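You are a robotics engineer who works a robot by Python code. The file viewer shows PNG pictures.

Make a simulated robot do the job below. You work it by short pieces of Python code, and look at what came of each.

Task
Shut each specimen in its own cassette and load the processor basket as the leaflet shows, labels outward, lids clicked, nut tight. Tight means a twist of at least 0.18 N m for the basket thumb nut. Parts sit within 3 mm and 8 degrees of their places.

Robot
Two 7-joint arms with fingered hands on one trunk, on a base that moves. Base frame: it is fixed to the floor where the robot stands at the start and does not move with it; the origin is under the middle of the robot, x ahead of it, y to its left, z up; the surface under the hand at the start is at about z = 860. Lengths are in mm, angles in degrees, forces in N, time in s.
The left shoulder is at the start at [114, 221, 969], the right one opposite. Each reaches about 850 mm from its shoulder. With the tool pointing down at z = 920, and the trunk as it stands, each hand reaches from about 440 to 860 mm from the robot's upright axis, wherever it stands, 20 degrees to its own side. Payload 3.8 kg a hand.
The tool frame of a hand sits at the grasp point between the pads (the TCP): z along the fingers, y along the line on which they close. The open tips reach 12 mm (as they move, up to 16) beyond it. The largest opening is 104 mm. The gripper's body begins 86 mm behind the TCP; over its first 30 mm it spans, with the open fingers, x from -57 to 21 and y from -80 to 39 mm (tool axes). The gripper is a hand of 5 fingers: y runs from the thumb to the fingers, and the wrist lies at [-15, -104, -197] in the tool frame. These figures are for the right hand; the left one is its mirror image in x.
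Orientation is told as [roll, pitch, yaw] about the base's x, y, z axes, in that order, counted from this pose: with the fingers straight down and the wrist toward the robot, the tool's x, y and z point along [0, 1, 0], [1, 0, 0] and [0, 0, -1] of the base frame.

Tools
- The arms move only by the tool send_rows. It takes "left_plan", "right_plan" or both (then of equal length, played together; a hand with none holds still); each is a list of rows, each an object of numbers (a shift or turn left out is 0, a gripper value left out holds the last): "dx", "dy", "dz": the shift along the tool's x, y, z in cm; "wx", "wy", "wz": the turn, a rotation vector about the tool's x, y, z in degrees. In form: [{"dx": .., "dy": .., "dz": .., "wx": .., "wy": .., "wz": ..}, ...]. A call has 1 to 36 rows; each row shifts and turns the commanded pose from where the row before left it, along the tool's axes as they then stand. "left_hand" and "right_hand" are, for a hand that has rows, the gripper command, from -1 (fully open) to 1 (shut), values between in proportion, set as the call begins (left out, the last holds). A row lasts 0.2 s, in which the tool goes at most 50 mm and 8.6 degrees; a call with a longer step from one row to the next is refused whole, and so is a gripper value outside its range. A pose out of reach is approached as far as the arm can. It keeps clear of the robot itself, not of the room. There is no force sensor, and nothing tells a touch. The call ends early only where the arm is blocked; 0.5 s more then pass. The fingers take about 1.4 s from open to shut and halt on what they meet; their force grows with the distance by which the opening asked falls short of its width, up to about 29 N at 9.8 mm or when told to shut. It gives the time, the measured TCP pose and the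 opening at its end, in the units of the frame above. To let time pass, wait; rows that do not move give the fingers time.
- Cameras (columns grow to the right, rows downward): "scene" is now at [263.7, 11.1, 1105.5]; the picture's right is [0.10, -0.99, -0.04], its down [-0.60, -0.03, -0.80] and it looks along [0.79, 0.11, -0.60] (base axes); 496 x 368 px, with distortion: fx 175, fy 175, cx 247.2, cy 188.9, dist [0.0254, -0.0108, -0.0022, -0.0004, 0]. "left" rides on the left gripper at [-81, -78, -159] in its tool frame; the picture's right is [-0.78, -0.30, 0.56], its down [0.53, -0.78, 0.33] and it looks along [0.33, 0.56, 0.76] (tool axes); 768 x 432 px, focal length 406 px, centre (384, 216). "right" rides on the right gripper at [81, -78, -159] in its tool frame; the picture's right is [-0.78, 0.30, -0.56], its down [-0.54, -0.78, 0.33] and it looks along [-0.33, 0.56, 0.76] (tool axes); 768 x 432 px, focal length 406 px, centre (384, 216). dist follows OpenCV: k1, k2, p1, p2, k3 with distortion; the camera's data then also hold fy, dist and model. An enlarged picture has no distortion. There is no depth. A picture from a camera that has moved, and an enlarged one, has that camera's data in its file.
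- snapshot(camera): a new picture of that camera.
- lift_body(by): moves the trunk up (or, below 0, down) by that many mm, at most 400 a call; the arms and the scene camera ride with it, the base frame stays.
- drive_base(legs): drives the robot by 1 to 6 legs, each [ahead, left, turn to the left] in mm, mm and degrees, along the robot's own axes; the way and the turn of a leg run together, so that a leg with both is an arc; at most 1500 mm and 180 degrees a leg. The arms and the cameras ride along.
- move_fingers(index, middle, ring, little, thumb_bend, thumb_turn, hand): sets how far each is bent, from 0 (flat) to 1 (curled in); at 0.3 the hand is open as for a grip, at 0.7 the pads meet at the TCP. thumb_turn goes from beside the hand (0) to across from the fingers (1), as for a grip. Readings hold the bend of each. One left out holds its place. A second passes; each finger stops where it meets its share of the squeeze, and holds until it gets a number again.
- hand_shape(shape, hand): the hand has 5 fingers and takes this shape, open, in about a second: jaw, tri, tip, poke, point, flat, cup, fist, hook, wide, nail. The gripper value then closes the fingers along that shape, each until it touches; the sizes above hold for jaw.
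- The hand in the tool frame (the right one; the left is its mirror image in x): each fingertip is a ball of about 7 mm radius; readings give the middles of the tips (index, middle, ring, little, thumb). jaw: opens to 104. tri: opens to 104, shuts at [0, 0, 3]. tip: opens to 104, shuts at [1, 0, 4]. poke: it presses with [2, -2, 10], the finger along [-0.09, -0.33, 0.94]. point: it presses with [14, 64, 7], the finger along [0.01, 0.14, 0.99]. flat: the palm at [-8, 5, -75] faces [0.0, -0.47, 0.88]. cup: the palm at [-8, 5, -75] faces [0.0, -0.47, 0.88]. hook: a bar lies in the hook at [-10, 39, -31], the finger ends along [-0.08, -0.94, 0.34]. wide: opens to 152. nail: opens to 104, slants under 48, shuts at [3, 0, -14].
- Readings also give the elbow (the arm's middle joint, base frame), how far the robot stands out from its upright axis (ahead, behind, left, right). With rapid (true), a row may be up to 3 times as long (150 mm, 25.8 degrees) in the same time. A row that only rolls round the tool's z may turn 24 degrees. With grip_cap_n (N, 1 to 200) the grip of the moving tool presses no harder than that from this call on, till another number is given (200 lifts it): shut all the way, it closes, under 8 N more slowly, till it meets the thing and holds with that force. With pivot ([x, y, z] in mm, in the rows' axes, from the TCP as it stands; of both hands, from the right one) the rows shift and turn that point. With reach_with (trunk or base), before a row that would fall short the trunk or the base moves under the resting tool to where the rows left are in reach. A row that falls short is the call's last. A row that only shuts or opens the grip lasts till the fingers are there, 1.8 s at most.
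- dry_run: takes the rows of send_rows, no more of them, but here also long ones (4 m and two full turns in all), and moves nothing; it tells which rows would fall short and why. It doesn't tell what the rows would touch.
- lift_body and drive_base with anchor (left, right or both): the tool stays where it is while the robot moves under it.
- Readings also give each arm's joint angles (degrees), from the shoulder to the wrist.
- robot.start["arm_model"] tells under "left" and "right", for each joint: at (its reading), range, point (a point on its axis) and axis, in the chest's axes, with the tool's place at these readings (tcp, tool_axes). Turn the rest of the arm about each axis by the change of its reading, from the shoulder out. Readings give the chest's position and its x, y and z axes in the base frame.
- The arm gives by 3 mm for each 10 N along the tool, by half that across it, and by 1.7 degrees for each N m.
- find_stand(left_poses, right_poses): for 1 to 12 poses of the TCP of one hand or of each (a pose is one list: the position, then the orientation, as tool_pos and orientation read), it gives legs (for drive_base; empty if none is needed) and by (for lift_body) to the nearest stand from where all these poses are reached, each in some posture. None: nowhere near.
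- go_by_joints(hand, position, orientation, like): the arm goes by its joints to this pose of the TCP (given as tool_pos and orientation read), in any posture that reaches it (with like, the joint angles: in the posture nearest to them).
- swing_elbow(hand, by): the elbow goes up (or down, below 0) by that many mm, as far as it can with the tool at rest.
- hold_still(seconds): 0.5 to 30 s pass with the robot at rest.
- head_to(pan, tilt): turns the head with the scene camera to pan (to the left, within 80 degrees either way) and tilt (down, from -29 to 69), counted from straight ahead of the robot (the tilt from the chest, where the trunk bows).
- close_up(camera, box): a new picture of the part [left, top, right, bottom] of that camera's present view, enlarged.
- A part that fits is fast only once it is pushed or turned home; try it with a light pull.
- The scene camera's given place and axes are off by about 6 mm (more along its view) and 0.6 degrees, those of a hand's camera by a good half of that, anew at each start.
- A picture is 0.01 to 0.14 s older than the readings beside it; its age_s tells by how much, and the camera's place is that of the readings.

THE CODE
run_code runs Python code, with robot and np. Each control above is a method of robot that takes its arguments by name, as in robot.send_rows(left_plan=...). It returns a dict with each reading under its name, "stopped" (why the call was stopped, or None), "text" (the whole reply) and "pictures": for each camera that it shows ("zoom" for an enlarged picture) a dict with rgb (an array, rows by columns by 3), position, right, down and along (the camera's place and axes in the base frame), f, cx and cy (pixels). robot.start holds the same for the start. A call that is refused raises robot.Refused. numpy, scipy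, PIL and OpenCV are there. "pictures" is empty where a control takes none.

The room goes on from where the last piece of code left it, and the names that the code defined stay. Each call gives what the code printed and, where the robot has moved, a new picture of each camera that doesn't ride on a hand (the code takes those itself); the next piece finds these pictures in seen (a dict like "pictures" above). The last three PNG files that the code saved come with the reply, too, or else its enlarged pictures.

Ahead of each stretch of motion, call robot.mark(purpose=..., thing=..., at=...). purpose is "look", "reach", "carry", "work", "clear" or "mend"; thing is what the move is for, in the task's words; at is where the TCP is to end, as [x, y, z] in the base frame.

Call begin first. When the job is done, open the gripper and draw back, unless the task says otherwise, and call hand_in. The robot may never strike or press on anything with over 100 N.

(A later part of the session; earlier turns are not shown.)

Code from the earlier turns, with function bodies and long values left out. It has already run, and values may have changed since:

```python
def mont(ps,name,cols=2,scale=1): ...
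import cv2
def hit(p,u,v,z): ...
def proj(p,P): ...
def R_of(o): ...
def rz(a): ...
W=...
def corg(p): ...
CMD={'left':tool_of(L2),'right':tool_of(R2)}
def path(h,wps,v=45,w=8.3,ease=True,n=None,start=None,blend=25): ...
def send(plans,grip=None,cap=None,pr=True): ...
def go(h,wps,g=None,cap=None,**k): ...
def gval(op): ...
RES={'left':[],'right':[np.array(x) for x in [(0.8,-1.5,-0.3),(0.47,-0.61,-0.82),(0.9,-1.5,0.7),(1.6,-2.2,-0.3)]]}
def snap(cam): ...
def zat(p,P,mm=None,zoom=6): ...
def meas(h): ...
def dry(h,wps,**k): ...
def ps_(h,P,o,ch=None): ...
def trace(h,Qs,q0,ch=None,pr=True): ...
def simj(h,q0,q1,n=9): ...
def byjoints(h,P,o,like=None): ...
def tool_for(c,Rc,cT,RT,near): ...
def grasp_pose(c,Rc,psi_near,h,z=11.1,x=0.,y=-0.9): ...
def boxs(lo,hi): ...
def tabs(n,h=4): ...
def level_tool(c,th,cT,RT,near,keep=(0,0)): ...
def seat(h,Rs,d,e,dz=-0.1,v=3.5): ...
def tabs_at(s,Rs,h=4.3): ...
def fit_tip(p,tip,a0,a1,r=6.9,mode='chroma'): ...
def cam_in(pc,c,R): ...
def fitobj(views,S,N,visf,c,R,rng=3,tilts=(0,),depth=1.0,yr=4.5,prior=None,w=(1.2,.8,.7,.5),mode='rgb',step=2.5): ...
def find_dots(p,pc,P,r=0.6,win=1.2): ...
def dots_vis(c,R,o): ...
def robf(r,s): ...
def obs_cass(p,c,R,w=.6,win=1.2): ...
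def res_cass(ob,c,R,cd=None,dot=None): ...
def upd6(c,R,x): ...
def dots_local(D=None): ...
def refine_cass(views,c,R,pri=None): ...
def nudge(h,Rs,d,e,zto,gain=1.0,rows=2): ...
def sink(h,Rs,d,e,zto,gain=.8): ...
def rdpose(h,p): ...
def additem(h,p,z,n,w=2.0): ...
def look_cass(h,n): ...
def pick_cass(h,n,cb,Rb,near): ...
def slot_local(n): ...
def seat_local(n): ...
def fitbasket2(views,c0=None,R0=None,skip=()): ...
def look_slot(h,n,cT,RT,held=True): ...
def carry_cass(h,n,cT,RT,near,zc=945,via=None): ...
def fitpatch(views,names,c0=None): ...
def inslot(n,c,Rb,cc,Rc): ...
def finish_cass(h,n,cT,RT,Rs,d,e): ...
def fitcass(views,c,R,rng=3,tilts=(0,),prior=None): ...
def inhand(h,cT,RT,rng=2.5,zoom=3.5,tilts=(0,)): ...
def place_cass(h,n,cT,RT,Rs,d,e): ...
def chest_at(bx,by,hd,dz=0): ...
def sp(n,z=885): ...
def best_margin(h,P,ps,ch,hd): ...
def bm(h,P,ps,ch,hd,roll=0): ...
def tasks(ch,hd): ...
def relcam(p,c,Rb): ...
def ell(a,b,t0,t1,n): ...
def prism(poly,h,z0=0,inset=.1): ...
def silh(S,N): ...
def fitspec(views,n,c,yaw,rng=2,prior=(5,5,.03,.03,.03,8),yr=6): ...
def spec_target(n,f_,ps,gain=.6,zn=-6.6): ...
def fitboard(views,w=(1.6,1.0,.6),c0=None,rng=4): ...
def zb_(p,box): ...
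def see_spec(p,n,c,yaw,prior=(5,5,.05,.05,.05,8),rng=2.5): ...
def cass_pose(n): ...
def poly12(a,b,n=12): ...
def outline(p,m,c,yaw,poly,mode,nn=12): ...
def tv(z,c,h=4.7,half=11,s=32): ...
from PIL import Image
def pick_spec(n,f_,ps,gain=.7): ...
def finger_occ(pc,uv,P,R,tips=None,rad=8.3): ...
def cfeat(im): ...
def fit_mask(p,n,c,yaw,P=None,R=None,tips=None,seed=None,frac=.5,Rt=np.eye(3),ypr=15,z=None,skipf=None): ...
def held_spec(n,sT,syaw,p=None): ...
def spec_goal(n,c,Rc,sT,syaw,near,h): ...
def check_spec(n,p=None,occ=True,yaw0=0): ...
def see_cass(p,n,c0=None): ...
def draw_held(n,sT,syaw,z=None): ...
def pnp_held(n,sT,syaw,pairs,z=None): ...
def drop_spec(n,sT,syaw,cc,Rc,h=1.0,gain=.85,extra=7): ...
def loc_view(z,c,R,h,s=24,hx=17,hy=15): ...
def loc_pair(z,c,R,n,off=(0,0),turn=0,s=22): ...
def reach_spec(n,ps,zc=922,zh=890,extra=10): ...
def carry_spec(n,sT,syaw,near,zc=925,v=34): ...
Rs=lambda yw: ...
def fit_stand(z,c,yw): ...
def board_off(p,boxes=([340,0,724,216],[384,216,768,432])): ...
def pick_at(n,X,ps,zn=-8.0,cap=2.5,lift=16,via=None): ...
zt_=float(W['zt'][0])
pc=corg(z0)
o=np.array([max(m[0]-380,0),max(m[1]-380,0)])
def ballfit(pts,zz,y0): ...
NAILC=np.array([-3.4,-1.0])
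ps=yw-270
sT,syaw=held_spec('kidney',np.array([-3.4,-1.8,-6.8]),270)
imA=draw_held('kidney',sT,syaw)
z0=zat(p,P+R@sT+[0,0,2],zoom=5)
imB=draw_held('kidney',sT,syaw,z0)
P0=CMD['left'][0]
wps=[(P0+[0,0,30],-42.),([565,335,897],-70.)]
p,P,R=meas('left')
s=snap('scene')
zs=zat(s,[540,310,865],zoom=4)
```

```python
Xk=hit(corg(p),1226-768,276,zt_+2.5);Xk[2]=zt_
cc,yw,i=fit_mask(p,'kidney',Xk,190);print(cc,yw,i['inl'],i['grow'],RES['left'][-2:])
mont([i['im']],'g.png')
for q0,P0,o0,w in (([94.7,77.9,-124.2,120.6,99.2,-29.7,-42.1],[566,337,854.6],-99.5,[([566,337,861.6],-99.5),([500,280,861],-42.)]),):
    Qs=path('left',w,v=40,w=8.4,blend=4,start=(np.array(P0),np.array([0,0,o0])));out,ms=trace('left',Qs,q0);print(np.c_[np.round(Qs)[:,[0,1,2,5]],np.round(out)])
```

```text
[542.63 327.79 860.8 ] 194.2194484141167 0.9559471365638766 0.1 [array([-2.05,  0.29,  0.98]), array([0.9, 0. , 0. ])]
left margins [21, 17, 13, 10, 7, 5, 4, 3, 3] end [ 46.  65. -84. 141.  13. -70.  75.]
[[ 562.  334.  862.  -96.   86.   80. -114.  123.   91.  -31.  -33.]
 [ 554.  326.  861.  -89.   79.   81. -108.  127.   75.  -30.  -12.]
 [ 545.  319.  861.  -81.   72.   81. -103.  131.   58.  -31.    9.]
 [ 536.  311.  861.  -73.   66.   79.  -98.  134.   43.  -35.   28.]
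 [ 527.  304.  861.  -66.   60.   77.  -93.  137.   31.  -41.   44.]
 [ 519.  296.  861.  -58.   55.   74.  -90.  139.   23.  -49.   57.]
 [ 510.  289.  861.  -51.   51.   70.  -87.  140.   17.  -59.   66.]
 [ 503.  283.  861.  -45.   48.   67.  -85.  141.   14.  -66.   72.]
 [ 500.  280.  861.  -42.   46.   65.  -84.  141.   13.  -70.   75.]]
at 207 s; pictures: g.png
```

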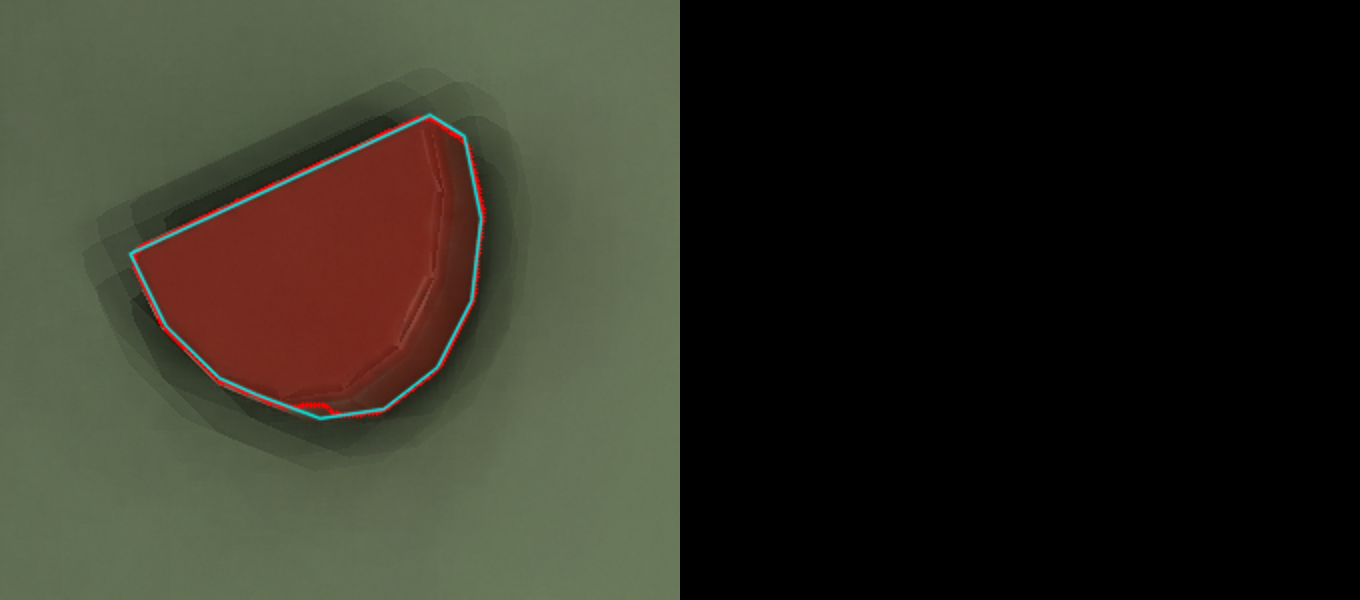

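```python
# geometry of picture D in tool coordinates (camera fixed to the hand): reuse pc,o and the pose it was made for
Pd,Rd=np.array([462,245,893.]),R_of([0,0,-48.])
def tool_hit(a,b,zz):
    uv=(np.array([a,b],float)-[760,0]+o-1)/3;d=pc['along']+pc['right']*(uv[0]-pc['cx'])/pc['f']+pc['down']*(uv[1]-pc['cy'])/pc['f']
    O=Rd.T@(pc['position']-Pd);d=Rd.T@d;return O+d*(zz-O[2])/d[2]
for pt in ((1075,167),(1087,176),(1145,160),(1213,115),(1252,60),(1252,10)):
    print(pt,[np.round(tool_hit(*pt,zz)-[-3.44,12.28,-13.25],1) for zz in (-6.3,-7.5,-9)])
for pt in ((1452,522),(1492,585),(1508,655),(1497,742)):
    print(pt,[np.round(tool_hit(*pt,zz)-[-3.34,-12.66,-14.9],1) for zz in (-7,-8.5,-10)])
zz=zat(p,P+R@[-3,0,-12],zoom=4)
Image.fromarray((255*(cv2.resize(np.asarray(zz['rgb']).astype(np.uint8),None,fx=2,fy=2,interpolation=cv2.INTER_CUBIC)/255.)**.6).astype(np.uint8)).save('f.png')
pr=snap('right');Pr,Rr=CMD['right'];zz=zat(pr,Pr+Rr@[3,0,0],zoom=2.5)
Image.fromarray((255*(cv2.resize(np.asarray(zz['rgb']).astype(np.uint8),None,fx=2,fy=2,interpolation=cv2.INTER_CUBIC)/255.)**.6).astype(np.uint8)).save('g.png')
zz=zat(s,P+R@[-3,0,-20],zoom=6)
Image.fromarray((255*(cv2.resize(np.asarray(zz['rgb']).astype(np.uint8)[100:270,130:370],None,fx=5,fy=5,interpolation=cv2.INTER_CUBIC)/255.)**.6).astype(np.uint8)).save('e.png')
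```

```text
(1075, 167) [array([ 4.2, -3.9,  6.9]), array([ 3.5, -4.6,  5.8]), array([ 2.7, -5.4,  4.2])]
(1087, 176) [array([ 3.9, -4.4,  6.9]), array([ 3.2, -5.1,  5.8]), array([ 2.4, -6. ,  4.2])]
(1145, 160) [array([ 1.7, -5. ,  6.9]), array([ 1.1, -5.7,  5.8]), array([ 0.3, -6.6,  4.2])]
(1213, 115) [array([-1.1, -5. ,  6.9]), array([-1.7, -5.7,  5.8]), array([-2.5, -6.5,  4.2])]
(1252, 60) [array([-3. , -4.1,  6.9]), array([-3.6, -4.8,  5.8]), array([-4.4, -5.6,  4.2])]
(1252, 10) [array([-3.6, -2.5,  6.9]), array([-4.2, -3.2,  5.8]), array([-4.9, -4.1,  4.2])]
(1452, 522) [array([-4.6,  3.5,  7.9]), array([-5.3,  2.8,  6.4]), array([-6.1,  2.1,  4.9])]
(1492, 585) [array([-5.2,  1.1,  7.9]), array([-5.9,  0.4,  6.4]), array([-6.6, -0.3,  4.9])]
(1508, 655) [array([-4.9, -1.1,  7.9]), array([-5.6, -1.7,  6.4]), array([-6.3, -2.4,  4.9])]
(1497, 742) [array([-3.6, -3.2,  7.9]), array([-4.3, -3.9,  6.4]), array([-5.1, -4.5,  4.9])]
at 207 s; pictures: f.png, g.png, e.png
```

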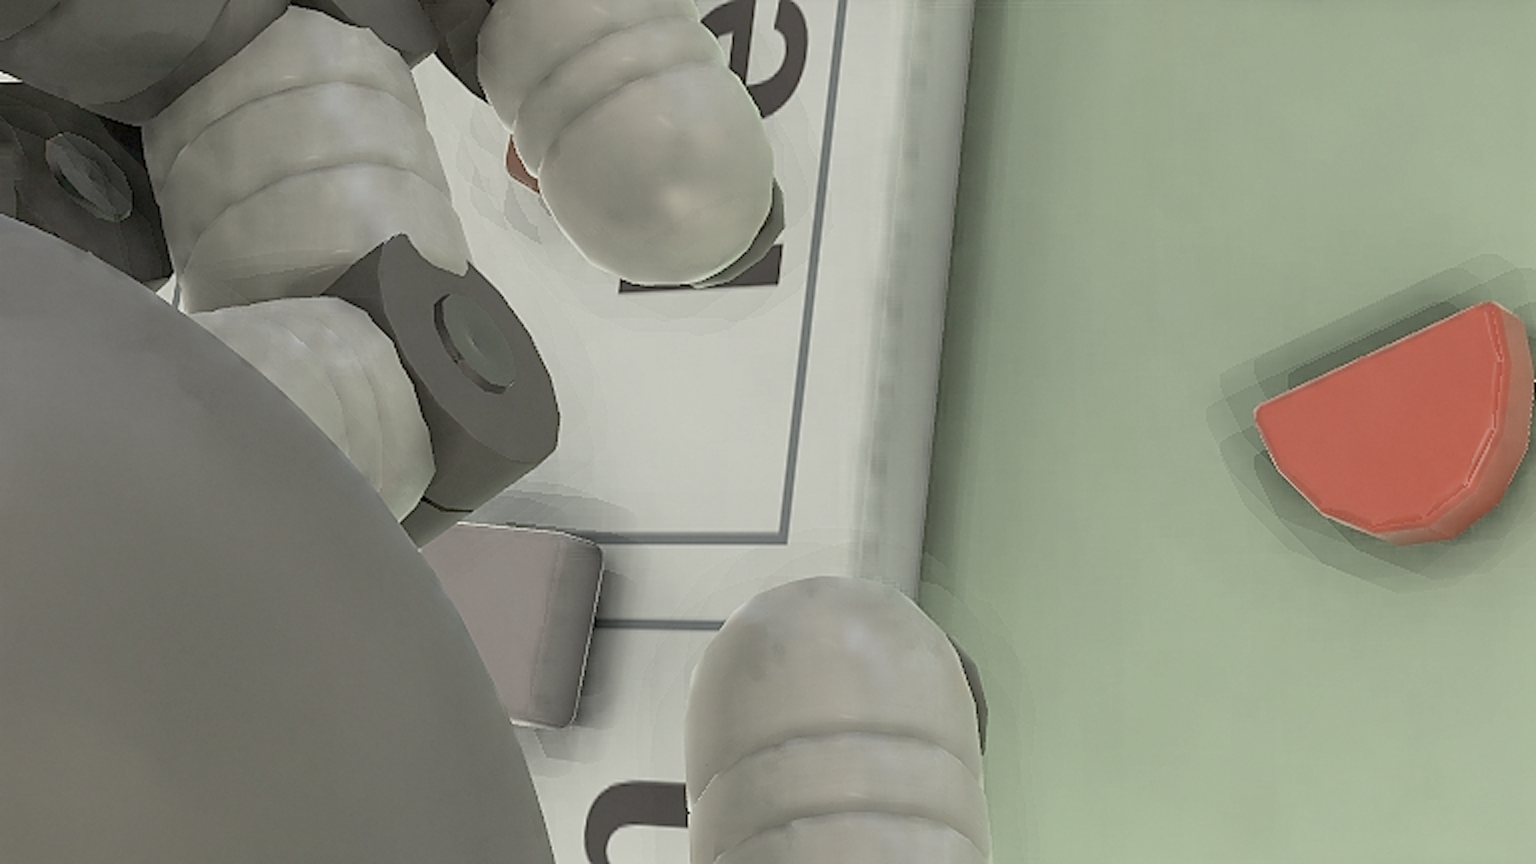

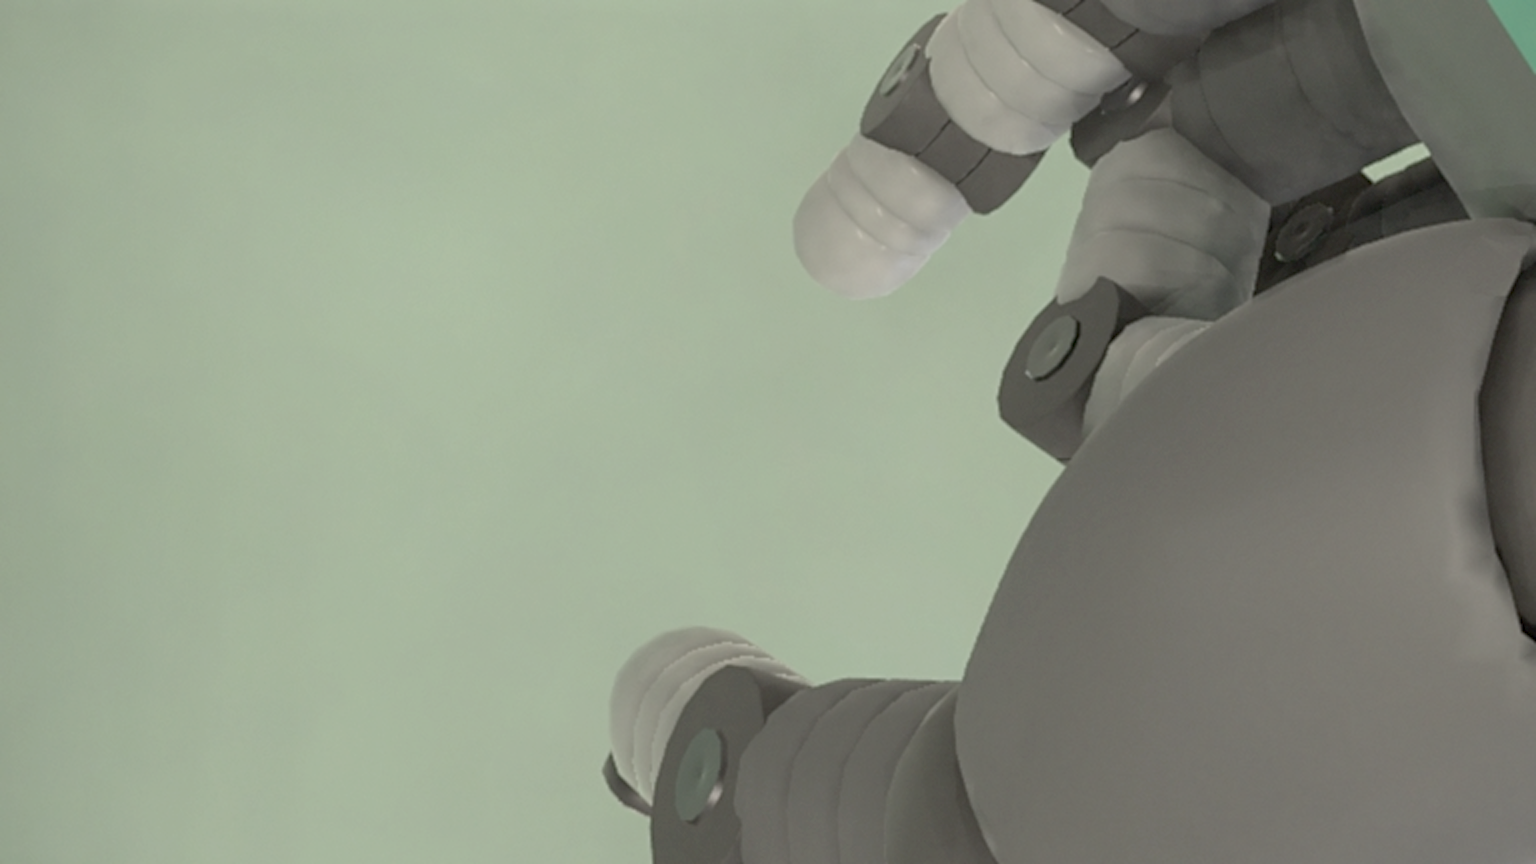

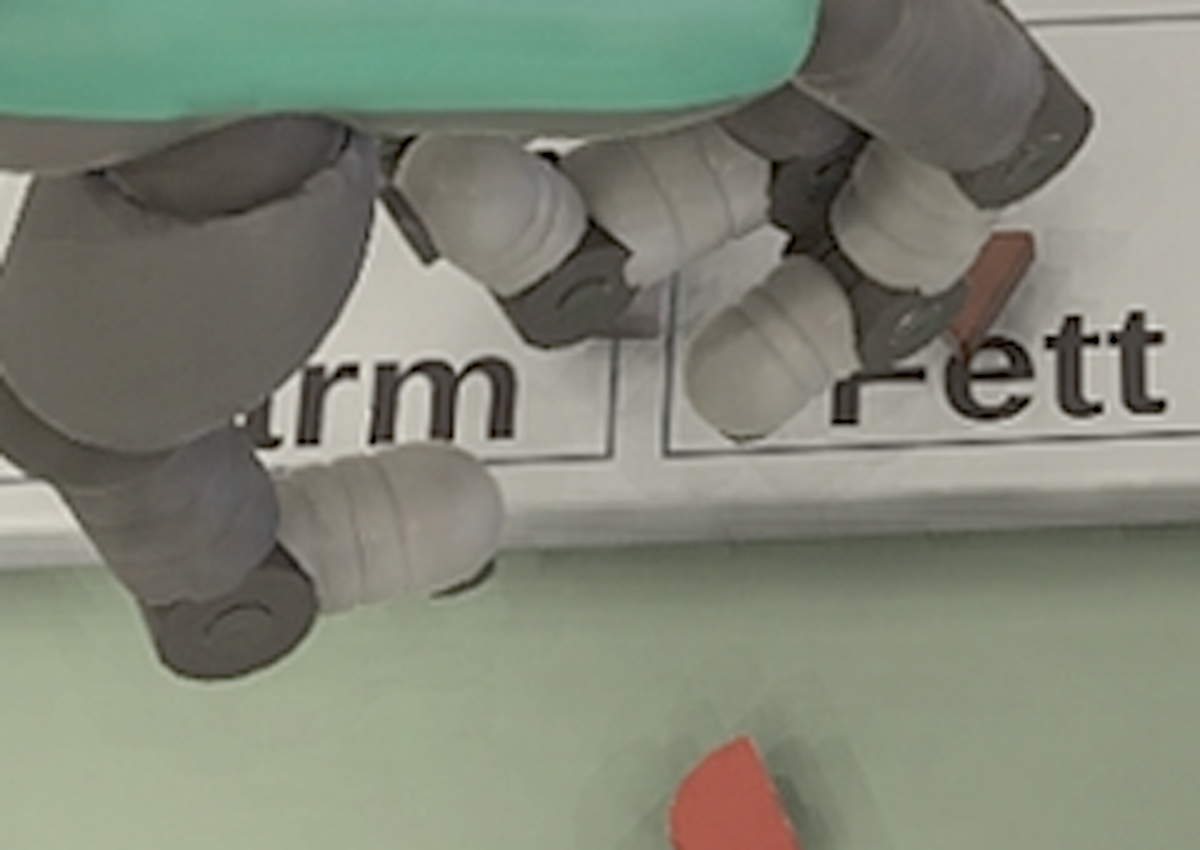

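```python
f_,dy=board_off(p,([340,150,480,300],[340,290,500,432]))
Xk=cc.copy();ps=yw-270
Pt=Xk-R_of([0,0,ps])@[*NAILC,-6.35+1.8]
wps=[(Pt+[0,0,16],ps),(Pt+[0,0,4],ps)]
dry('left',wps,v=20,blend=8)
robot.mark(purpose='mend',thing='kidney specimen',at=[round(float(x)) for x in Pt])
go('left',wps,v=20,blend=8)
L,P,R=meas('left');print(RES['left'][-2:])
mont([L,zat(L,Xk,zoom=4)],'g.png')
```

```text
board seen off by [-0.49 -0.41 -0.69] [ 0.08  0.14 -0.13] n 56 inl 0.95 [0.34 0.23 0.51] res [-0.57  0.14  0.49]
left 4 rows: every row is in reach
t=207.8 left pos [544.9, 328.2, 858.8] ori [0.0, 0.0, -75.8] open 20.9 tips [-2.1, 17.9, -13.8] [-1.7, -18.7, -14.7] q [78.9, 82.1, -111.0, 132.7, 49.3, -30.3, 20.5]
[array([-2.32,  0.41,  0.42]), array([-1.28,  0.54, -1.45])]
at 208 s; pictures: scene, g.png
```

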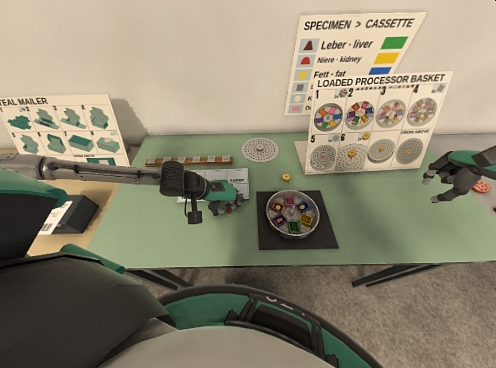

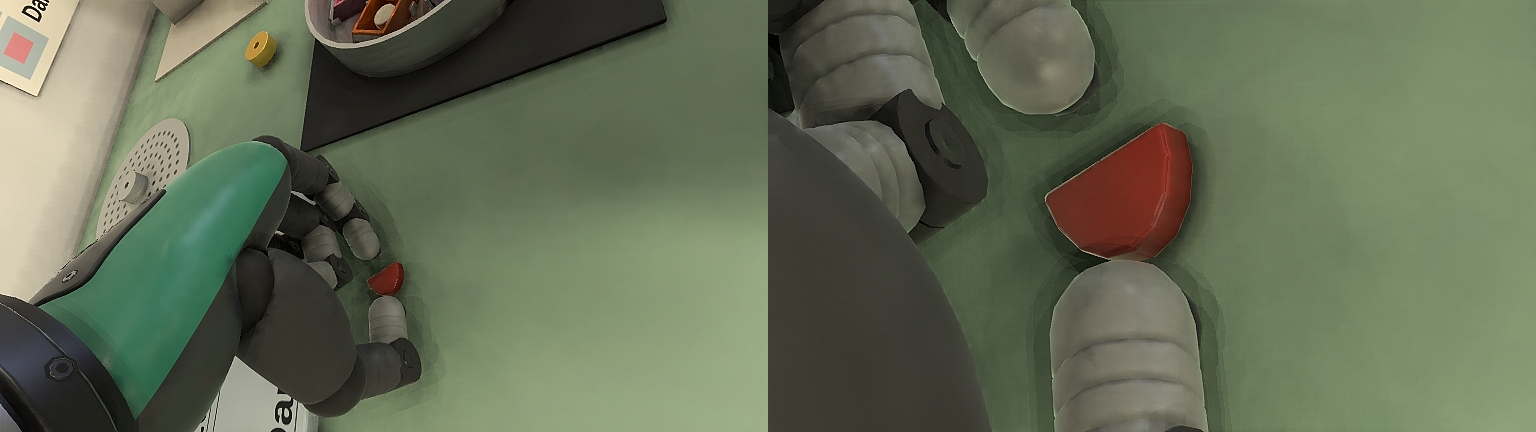

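```python
X0=np.array([542.6,327.8,zt_+.3])-[*np.mean(RES['left'][-2:],0)[:2],0]
cc,yw,i=fit_mask(L,'kidney',X0,194.2,P,R);print(cc,yw,i['inl'],i['grow'],R.T@(cc-P))
ps=yw-270;Pt=cc-R_of([0,0,ps])@[*NAILC,-6.35+1.7]
go('left',[(Pt,ps)],v=5)
L,P,R=meas('left');print(RES['left'][-2:],Pt)
c1,yw1,i=fit_mask(L,'kidney',P+R@[*NAILC,-4.65],yw,P,R);print('in tool',R.T@(c1-P),yw1-ps,i['inl'],i['grow'])
mont([i['im'],i['z']],'g.png')
```

```text
[543.99 327.   861.1 ] 194.67399925621555 0.9061224489795918 0.1 [-2.28  0.1  -0.85]
t=208.2 left pos [547.5, 327.4, 856.1] ori [-0.1, 0.0, -75.3] open 20.9 tips [-2.1, 17.9, -13.8] [-1.7, -18.7, -14.7] q [78.5, 81.6, -111.0, 132.0, 48.4, -30.0, 21.6]
[array([-1.04,  0.93,  0.79]), array([-0.03,  0.5 , -0.35])] [547.53 326.9  856.45]
in tool [-4.57 -0.9  -4.65] 269.9231776401826 0.892 0.1
at 208 s; pictures: scene, g.png
```

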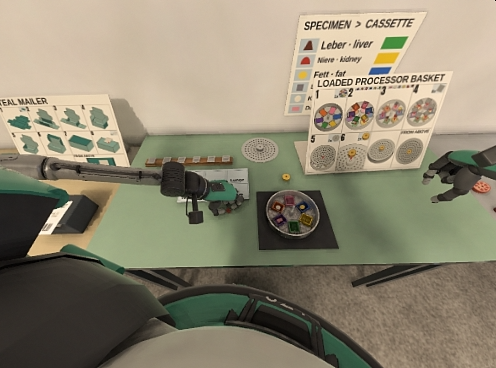

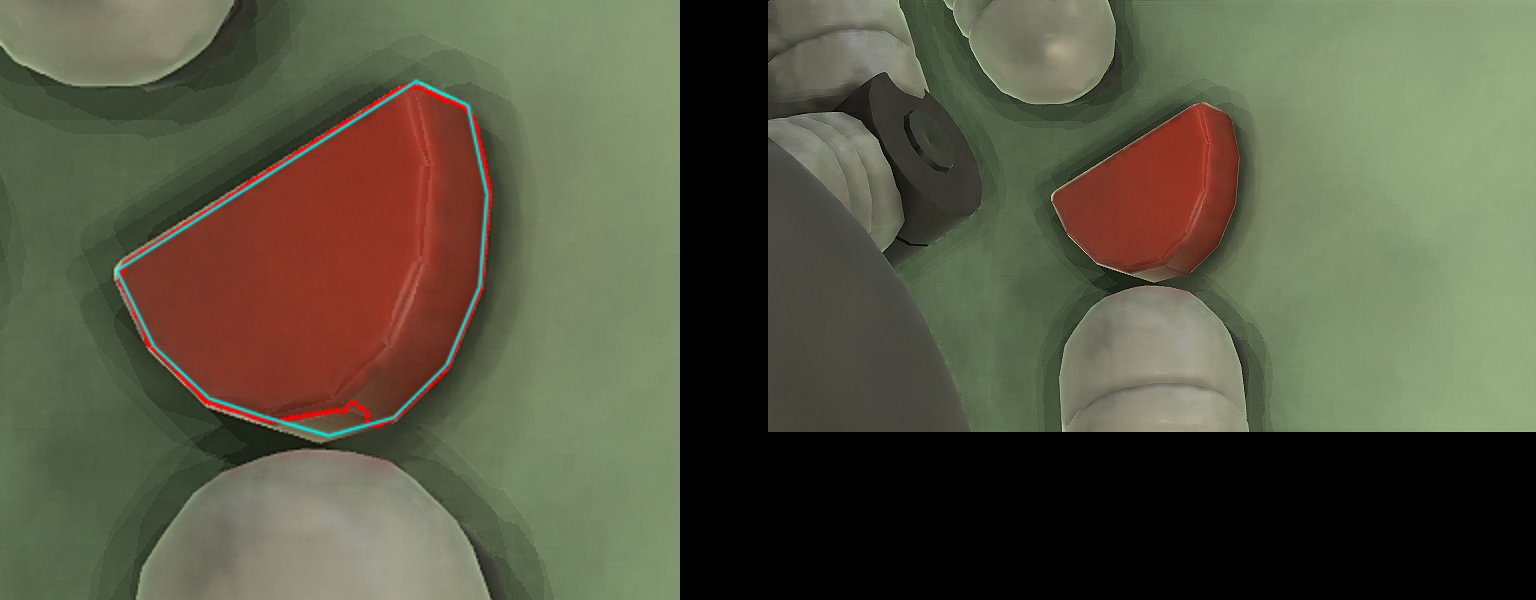

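```python
Pt=Pt+R@[-1.1,0,0]
q=np.r_[Pt,0,0,ps];send({'left':[q]*5},{'left':1},cap=5)
sT,syaw=held_spec('kidney',np.array([-3.4,-1.8,-4.65]),270)
imA=draw_held('kidney',sT,syaw);Image.fromarray(imA).save('g.png')
```

```text
t=209.7 left pos [546.4, 328.3, 856.7] ori [-0.1, -0.1, -75.3] open 6.8 tips [-3.8, 8.7, -14.1] [-3.4, -13.4, -15.5] q [78.5, 81.6, -110.9, 132.1, 48.4, -30.1, 21.6]
held kidney [-6.08 -2.22 -4.65] 276.4 inl 0.97 118 -0.0
at 210 s; pictures: scene, g.png
```

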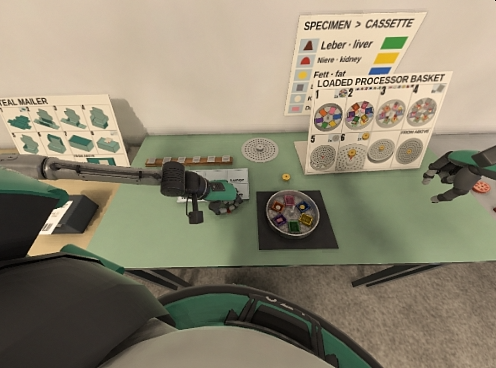

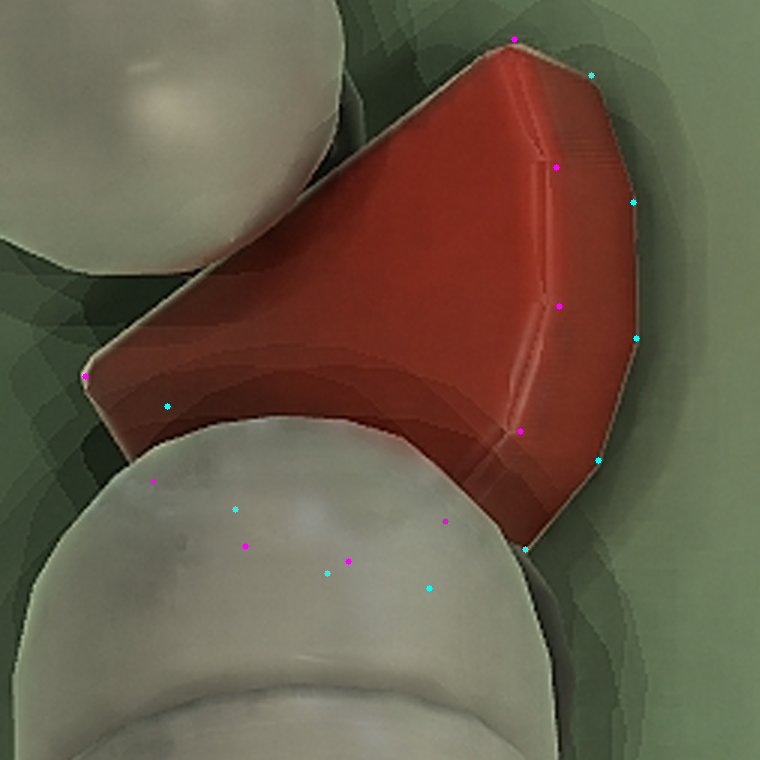

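```python
s=snap('scene');b=W['board'];Rb=rz(b[3])
def bview(z,c,h,half=20,s_=16,Rb=Rb):
    jj,ii=np.meshgrid(np.arange(2*half*s_),np.arange(2*half*s_))
    X=np.stack([half-ii/s_,half-jj/s_,np.full(ii.shape,float(h))],-1)@Rb.T+c
    uv=proj(corg(z),X).astype(np.float32);im=cv2.remap(np.asarray(z['rgb']).astype(np.uint8),uv[...,0],uv[...,1],cv2.INTER_CUBIC)
    for k in range(-half,half+1,5):
        cv2.line(im,((half-k)*s_,0),((half-k)*s_,10),(255,0,0),1);cv2.line(im,(0,(half-k)*s_),(10,(half-k)*s_),(255,0,0),1)
    cv2.drawMarker(im,(half*s_,half*s_),(0,255,255),cv2.MARKER_CROSS,14,1);return im
C0=b[:3]+Rb@[-65,-120,0];print(C0)
zs=zat(s,C0,zoom=6)
print(p['cam'],p['grp'])
mont([bview(zs,C0,0),bview(p,f_(C0),0)],'g.png')
```

```text
[574.86 253.3  870.88]
left l206.6
at 210 s; pictures: g.png
```

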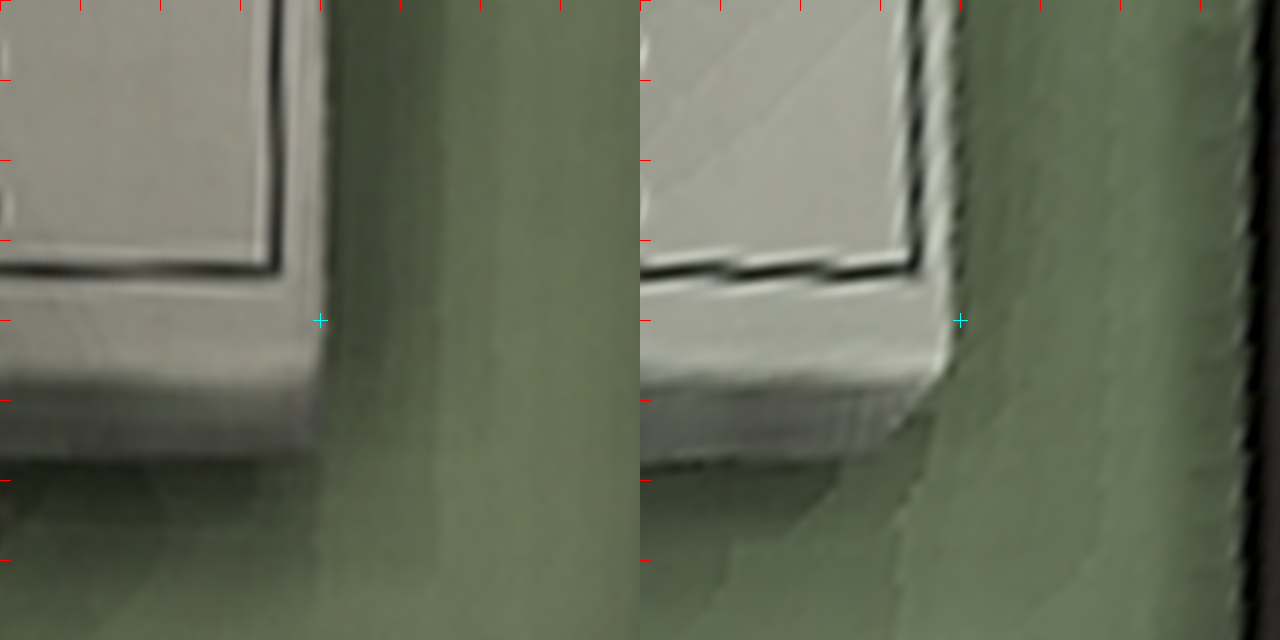

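```python
P,R=CMD['left'];Xk=P+R@sT;ps2=ps+syaw-270
Pt=Xk-R_of([0,0,ps2])@[*NAILC,-7.0]
q0=np.r_[P,0,0,ps];q1=np.r_[Pt,0,0,ps2]
robot.mark(purpose='mend',thing='kidney specimen',at=[round(float(x)) for x in Pt])
send({'left':[q0,q0,(q0+q1)/2,q1]},{'left':gval(19)},cap=4)
ps=ps2;L,P,R=meas('left');print(RES['left'][-2:],Pt)
c1,yw1,i=fit_mask(L,'kidney',P+R@[*NAILC,-6.6],ps+270,P,R);print('in tool',R.T@(c1-P),yw1-ps,i['inl'],i['grow'])
mont([i['im'],i['z']],'g.png')
```

```text
t=211.7 left pos [543.4, 327.2, 851.9] ori [-0.2, -0.1, -68.8] open 19.9 tips [-1.9, 17.1, -13.9] [-3.4, -17.5, -15.4] q [75.4, 81.5, -109.6, 134.1, 36.7, -33.0, 36.8]
[array([-0.82,  0.67, -0.59]), array([-0.15, -0.31, -2.2 ])] [543.55 327.51 854.1 ]
in tool [-2.38 -1.23 -6.6 ] 269.6213700110536 1.0 0.09
at 212 s; pictures: scene, g.png
```

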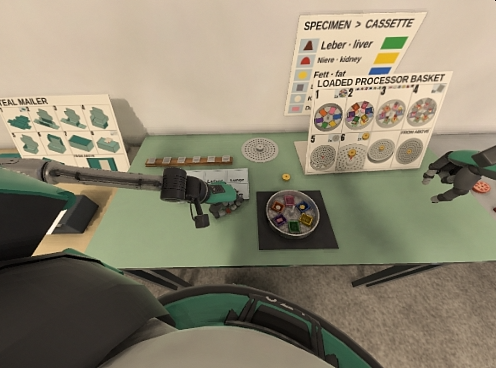

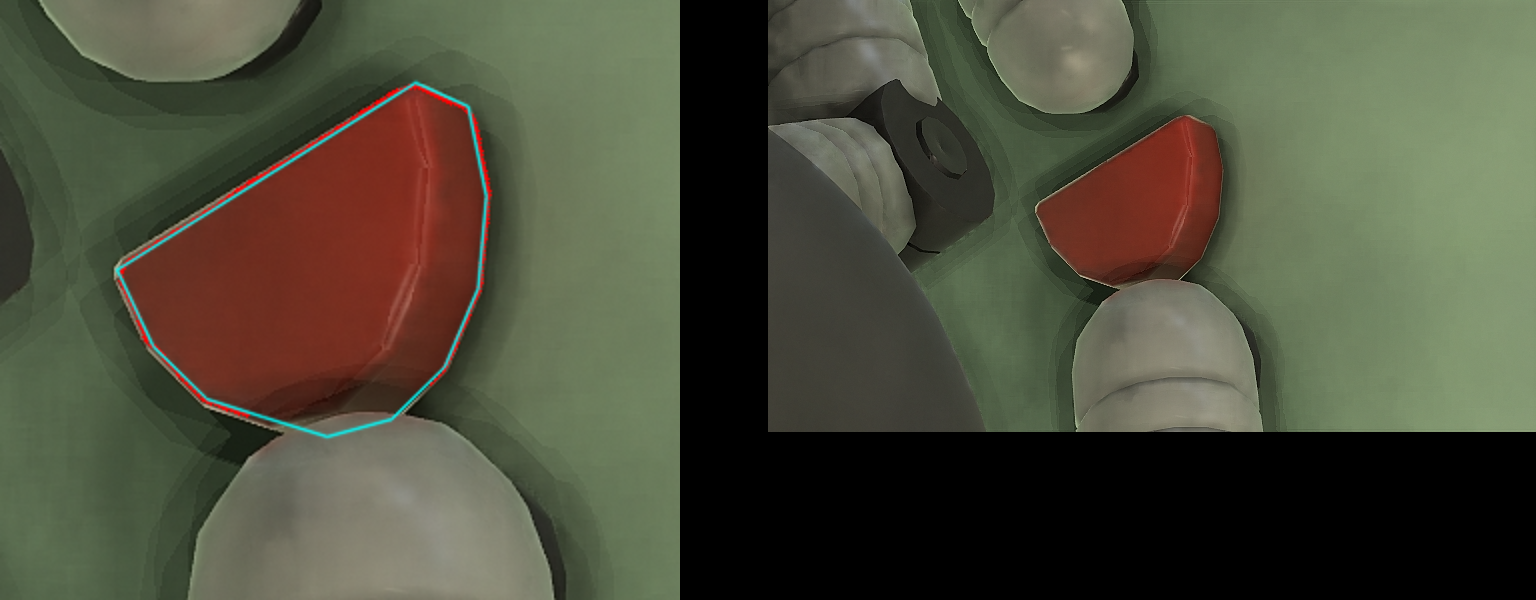

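```python
Pt=Pt+R@[.8,0,0]
q=np.r_[Pt+[0,0,.3],0,0,ps];send({'left':[q]*3},{'left':1},cap=1.5)
sT,syaw=held_spec('kidney',np.array([-3.4,-1.8,-6.7]),270);imA=draw_held('kidney',sT,syaw)
b=W['board'];CORN=b[:3]+rz(b[3])@[-68,-120,0];din=rz(b[3]+45)@[1,0,0]
psC=b[3]-45;RC=R_of([0,0,psC]);Ph=CORN+din*3.6+[0,0,2.5]-RC@[-3.4,-1.3,-6.7];print(CORN,Ph)
assert abs(sT[0]+3.4)<1.2 and abs(syaw-270)<7
robot.mark(purpose='mend',thing='kidney specimen',at=[round(float(x)) for x in Ph-[0,0,6]])
P0=CMD['left'][0]
go('left',[(P0+[2,-3,15],ps),(Ph+[0,0,1],psC)],v=18,blend=6)
p,P,R=meas('left');z0=zat(p,P+R@sT+[0,0,2],zoom=5);imB=draw_held('kidney',sT,syaw,z0)
mont([imA,imB,p,zat(p,P+R@sT,zoom=3)],'g.png',2)
```

```text
t=212.9 left pos [544.6, 329.0, 854.4] ori [-0.1, 0.0, -68.8] open 9.7 tips [-2.2, 9.8, -14.0] [-2.2, -13.6, -14.4] q [75.5, 81.6, -109.6, 134.0, 37.2, -32.9, 36.2]
held kidney [-2.54 -1.22 -6.7 ] 267.7 inl 0.97 115 0.05
[571.89 253.72 870.88] [578.26 256.89 866.68]
t=214.8 left pos [580.7, 257.3, 866.1] ori [0.2, -0.3, -52.8] open 8.8 tips [-2.2, 9.8, -14.0] [-2.2, -13.0, -15.6] q [77.9, 65.0, -105.6, 127.8, 30.6, -48.8, 63.1]
at 215 s; pictures: scene, g.png
```

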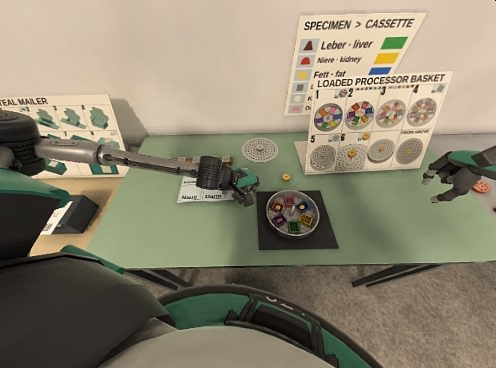

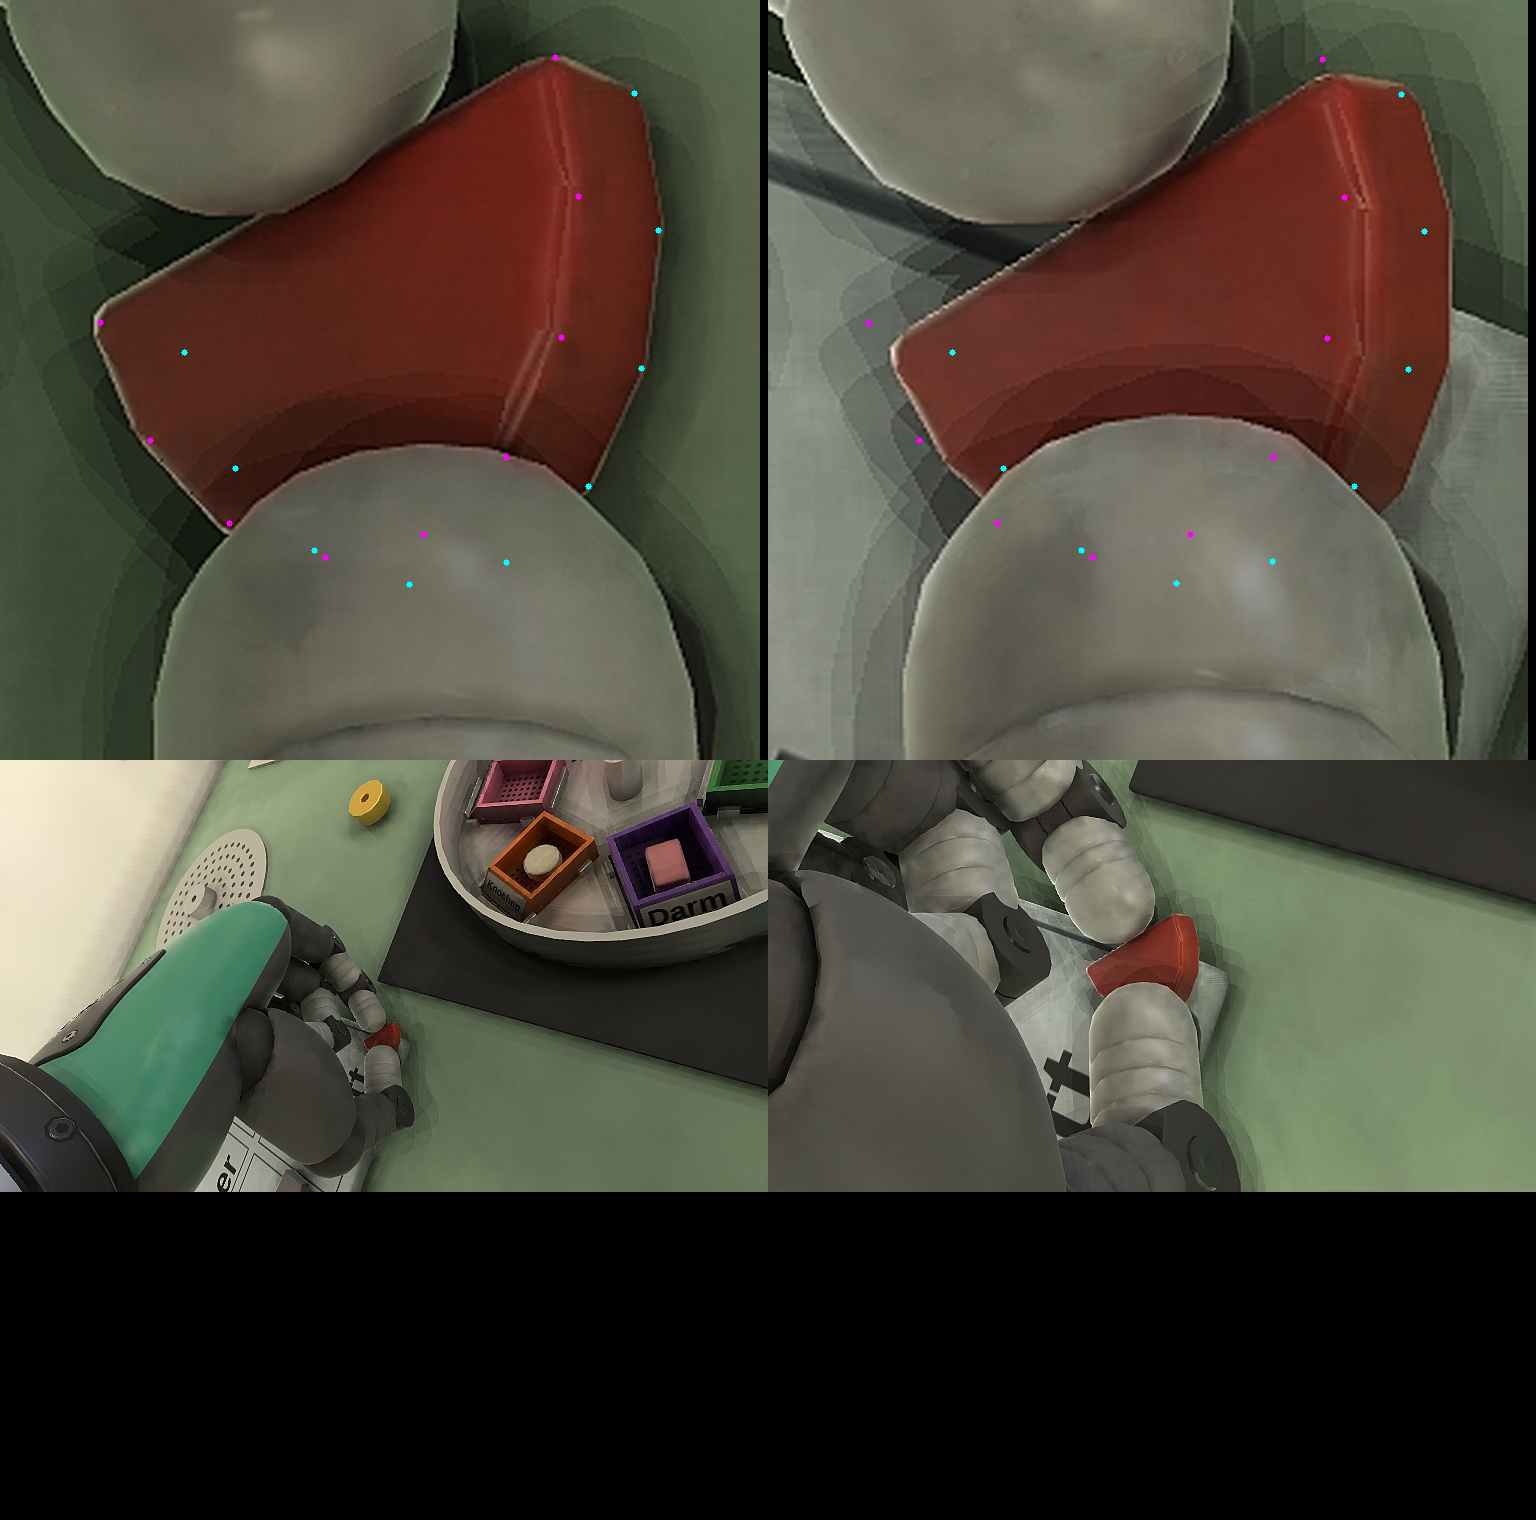

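```python
print(RES['left'][-2:])
f_,dy=board_off(p,([190,340,382,432],[300,240,444,321]))
zb_1=zb_(p,[430,0,768,190]);c,Rb_,ib=fitbasket2([zb_1],c0=W['basket'][:3]-np.mean(RES['left'][-2:],0));print('basket',c-W['basket'][:3],ib['inl'],ib['n'],ib['sd'][:3])
zc=zat(p,f_(CORN),zoom=5)
print('corner in tool',R.T@(f_(CORN)-P))
mont([bview(zc,f_(CORN),0),bview(zc,f_(CORN),-10)],'g.png')
```

```text
[array([0.53, 1.92, 1.22]), array([ 2.44,  0.41, -1.58])]
board seen off by [-2.7  -1.53  0.47] [-0.08  0.21 -0.08] n 54 inl 0.98 [0.29 0.1  0.28] res [ 1.48  1.17 -0.18]
basket [-0.7  -2.   -0.42] 0.7209302325581395 258 [0.06 0.15 0.17]
corner in tool [-10.12  -1.88  -4.09]
at 215 s; pictures: g.png
```

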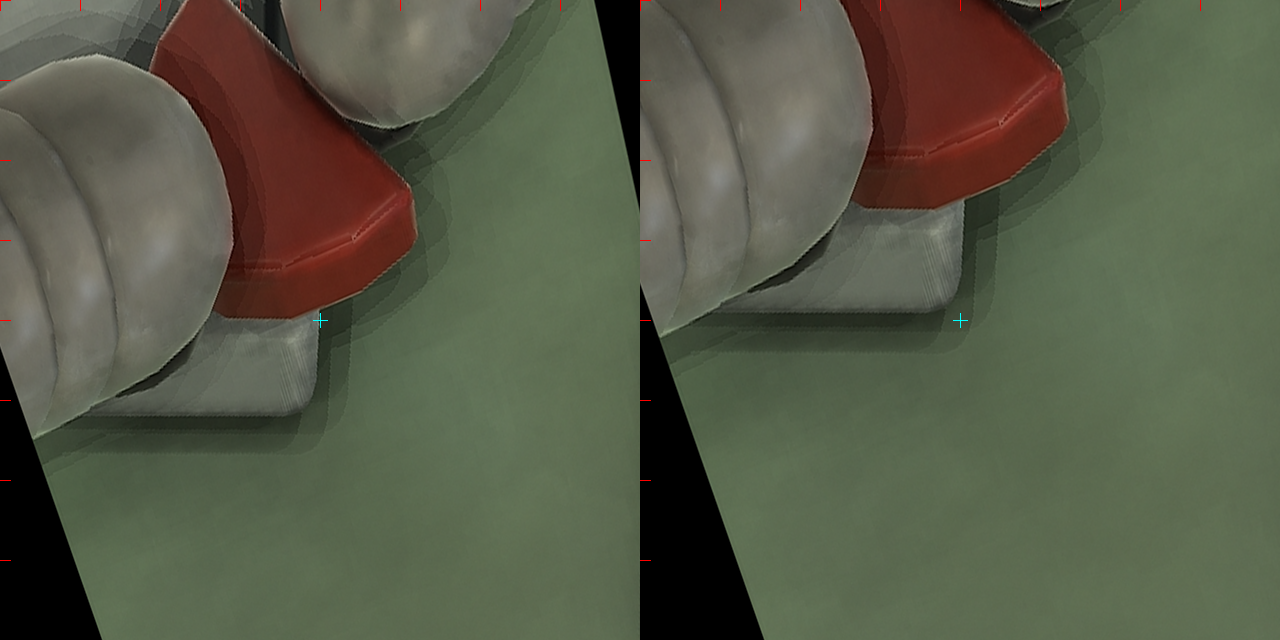

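```python
Pt=P+R@[-3.6,-.9,1.9]
go('left',[(Pt,psC)],v=4)
p,P,R=meas('left');print(RES['left'][-2:])
f_,dy=board_off(p,([190,340,382,432],[300,240,444,321]));print('corner in tool',R.T@(f_(CORN)-P))
zb0=(R.T@(f_(CORN)-P))[2]
sT2,syaw2=held_spec('kidney',np.array([-2.6,-1.4,zb0]),269,p)
zc=zat(p,f_(CORN),zoom=5)
mont([draw_held('kidney',sT2,syaw2),bview(zc,f_(CORN),-10)],'g.png')
```

```text
t=215.5 left pos [577.7, 257.3, 865.5] ori [0.2, -0.3, -52.8] open 8.7 tips [-2.2, 9.8, -14.0] [-2.0, -13.2, -15.4] q [77.5, 64.7, -105.5, 128.0, 30.0, -49.1, 63.7]
[array([0.88, 1.8 , 0.22]), array([ 2.86,  1.86, -0.28])]
board seen off by [-3.13 -1.72 -0.28] [-0.    0.06 -0.3 ] n 53 inl 0.94 [0.31 0.11 0.27] res [ 1.87  1.83 -0.03]
corner in tool [-7.13 -1.61 -4.9 ]
held kidney [-2.09 -1.25 -4.9 ] 271.2 inl 0.77 115 0.1
at 216 s; pictures: scene, g.png
```

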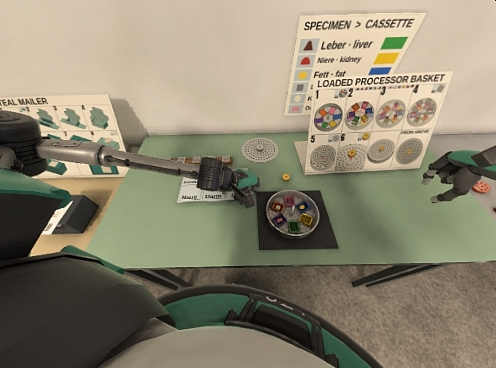

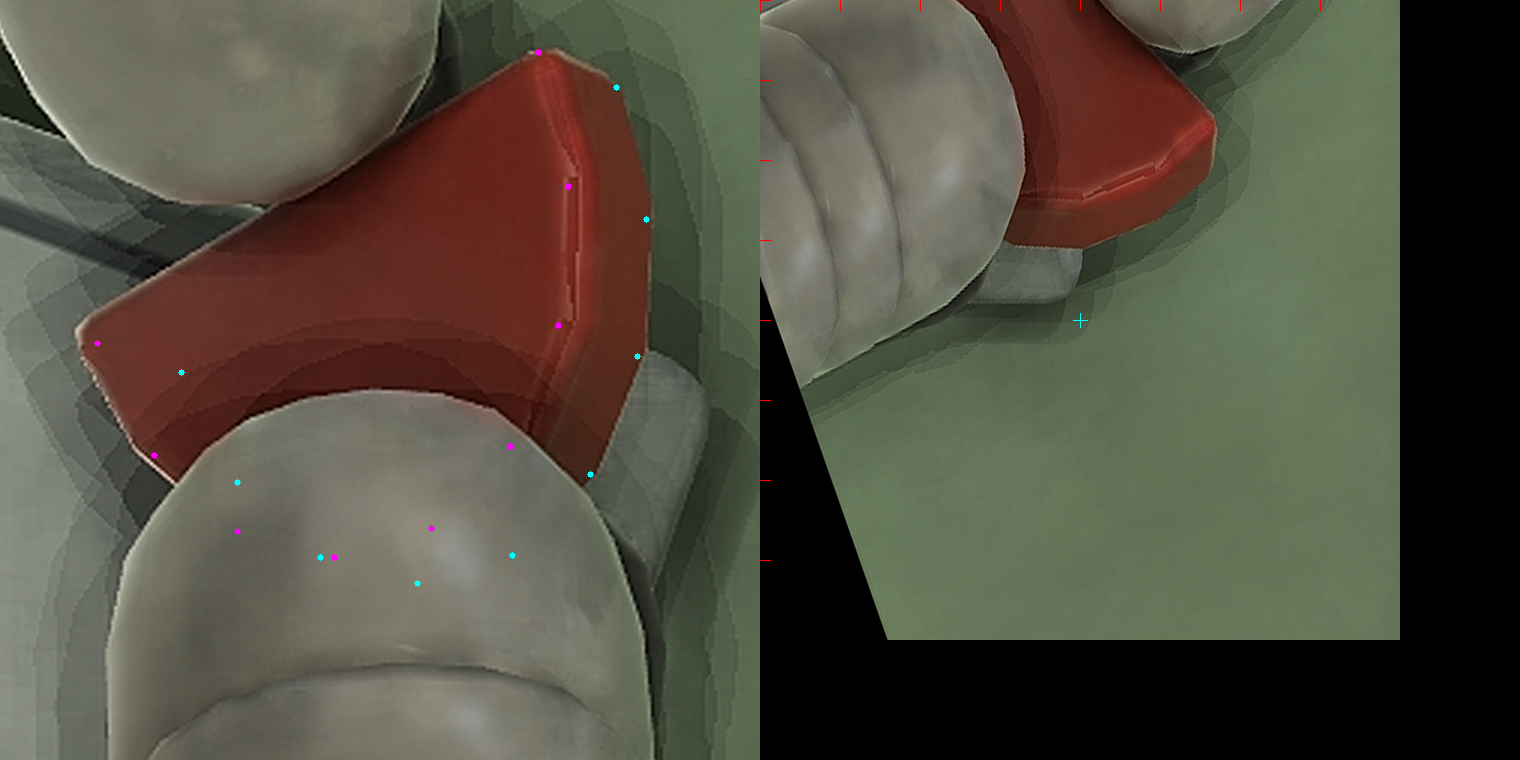

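```python
q=np.r_[CMD['left'][0]+[0,0,-.5],0,0,psC];send({'left':[q]*2},{'left':gval(16.5)},cap=4)
p,P,R=meas('left');print(RES['left'][-2:])
f_,dy=board_off(p,([190,340,382,432],[300,240,444,321]));print('corner in tool',R.T@(f_(CORN)-P))
zb0=(R.T@(f_(CORN)-P))[2]
sT2,syaw2=held_spec('kidney',np.array([-2.3,-1.4,zb0]),270,p)
zc=zat(p,f_(CORN),zoom=5)
mont([draw_held('kidney',sT2,syaw2),bview(zc,f_(CORN),-10)],'g.png')
```

```text
t=217.0 left pos [577.5, 257.5, 864.4] ori [0.2, -0.3, -52.8] open 16.3 tips [-2.6, 13.8, -14.0] [-1.6, -15.9, -16.1] q [77.3, 64.6, -105.5, 127.9, 29.7, -49.1, 63.8]
[array([ 0.21,  1.23, -0.76]), array([ 2.66,  2.06, -0.88])]
board seen off by [-2.73 -1.61  0.36] [-0.07  0.29 -0.15] n 58 inl 0.91 [0.27 0.1  0.23] res [ 1.43  1.64 -0.82]
corner in tool [-6.64 -1.09 -6.46]
held kidney [-2.62 -1.38 -6.46] 270.2 inl 0.99 190 0.06
at 217 s; pictures: scene, g.png
```

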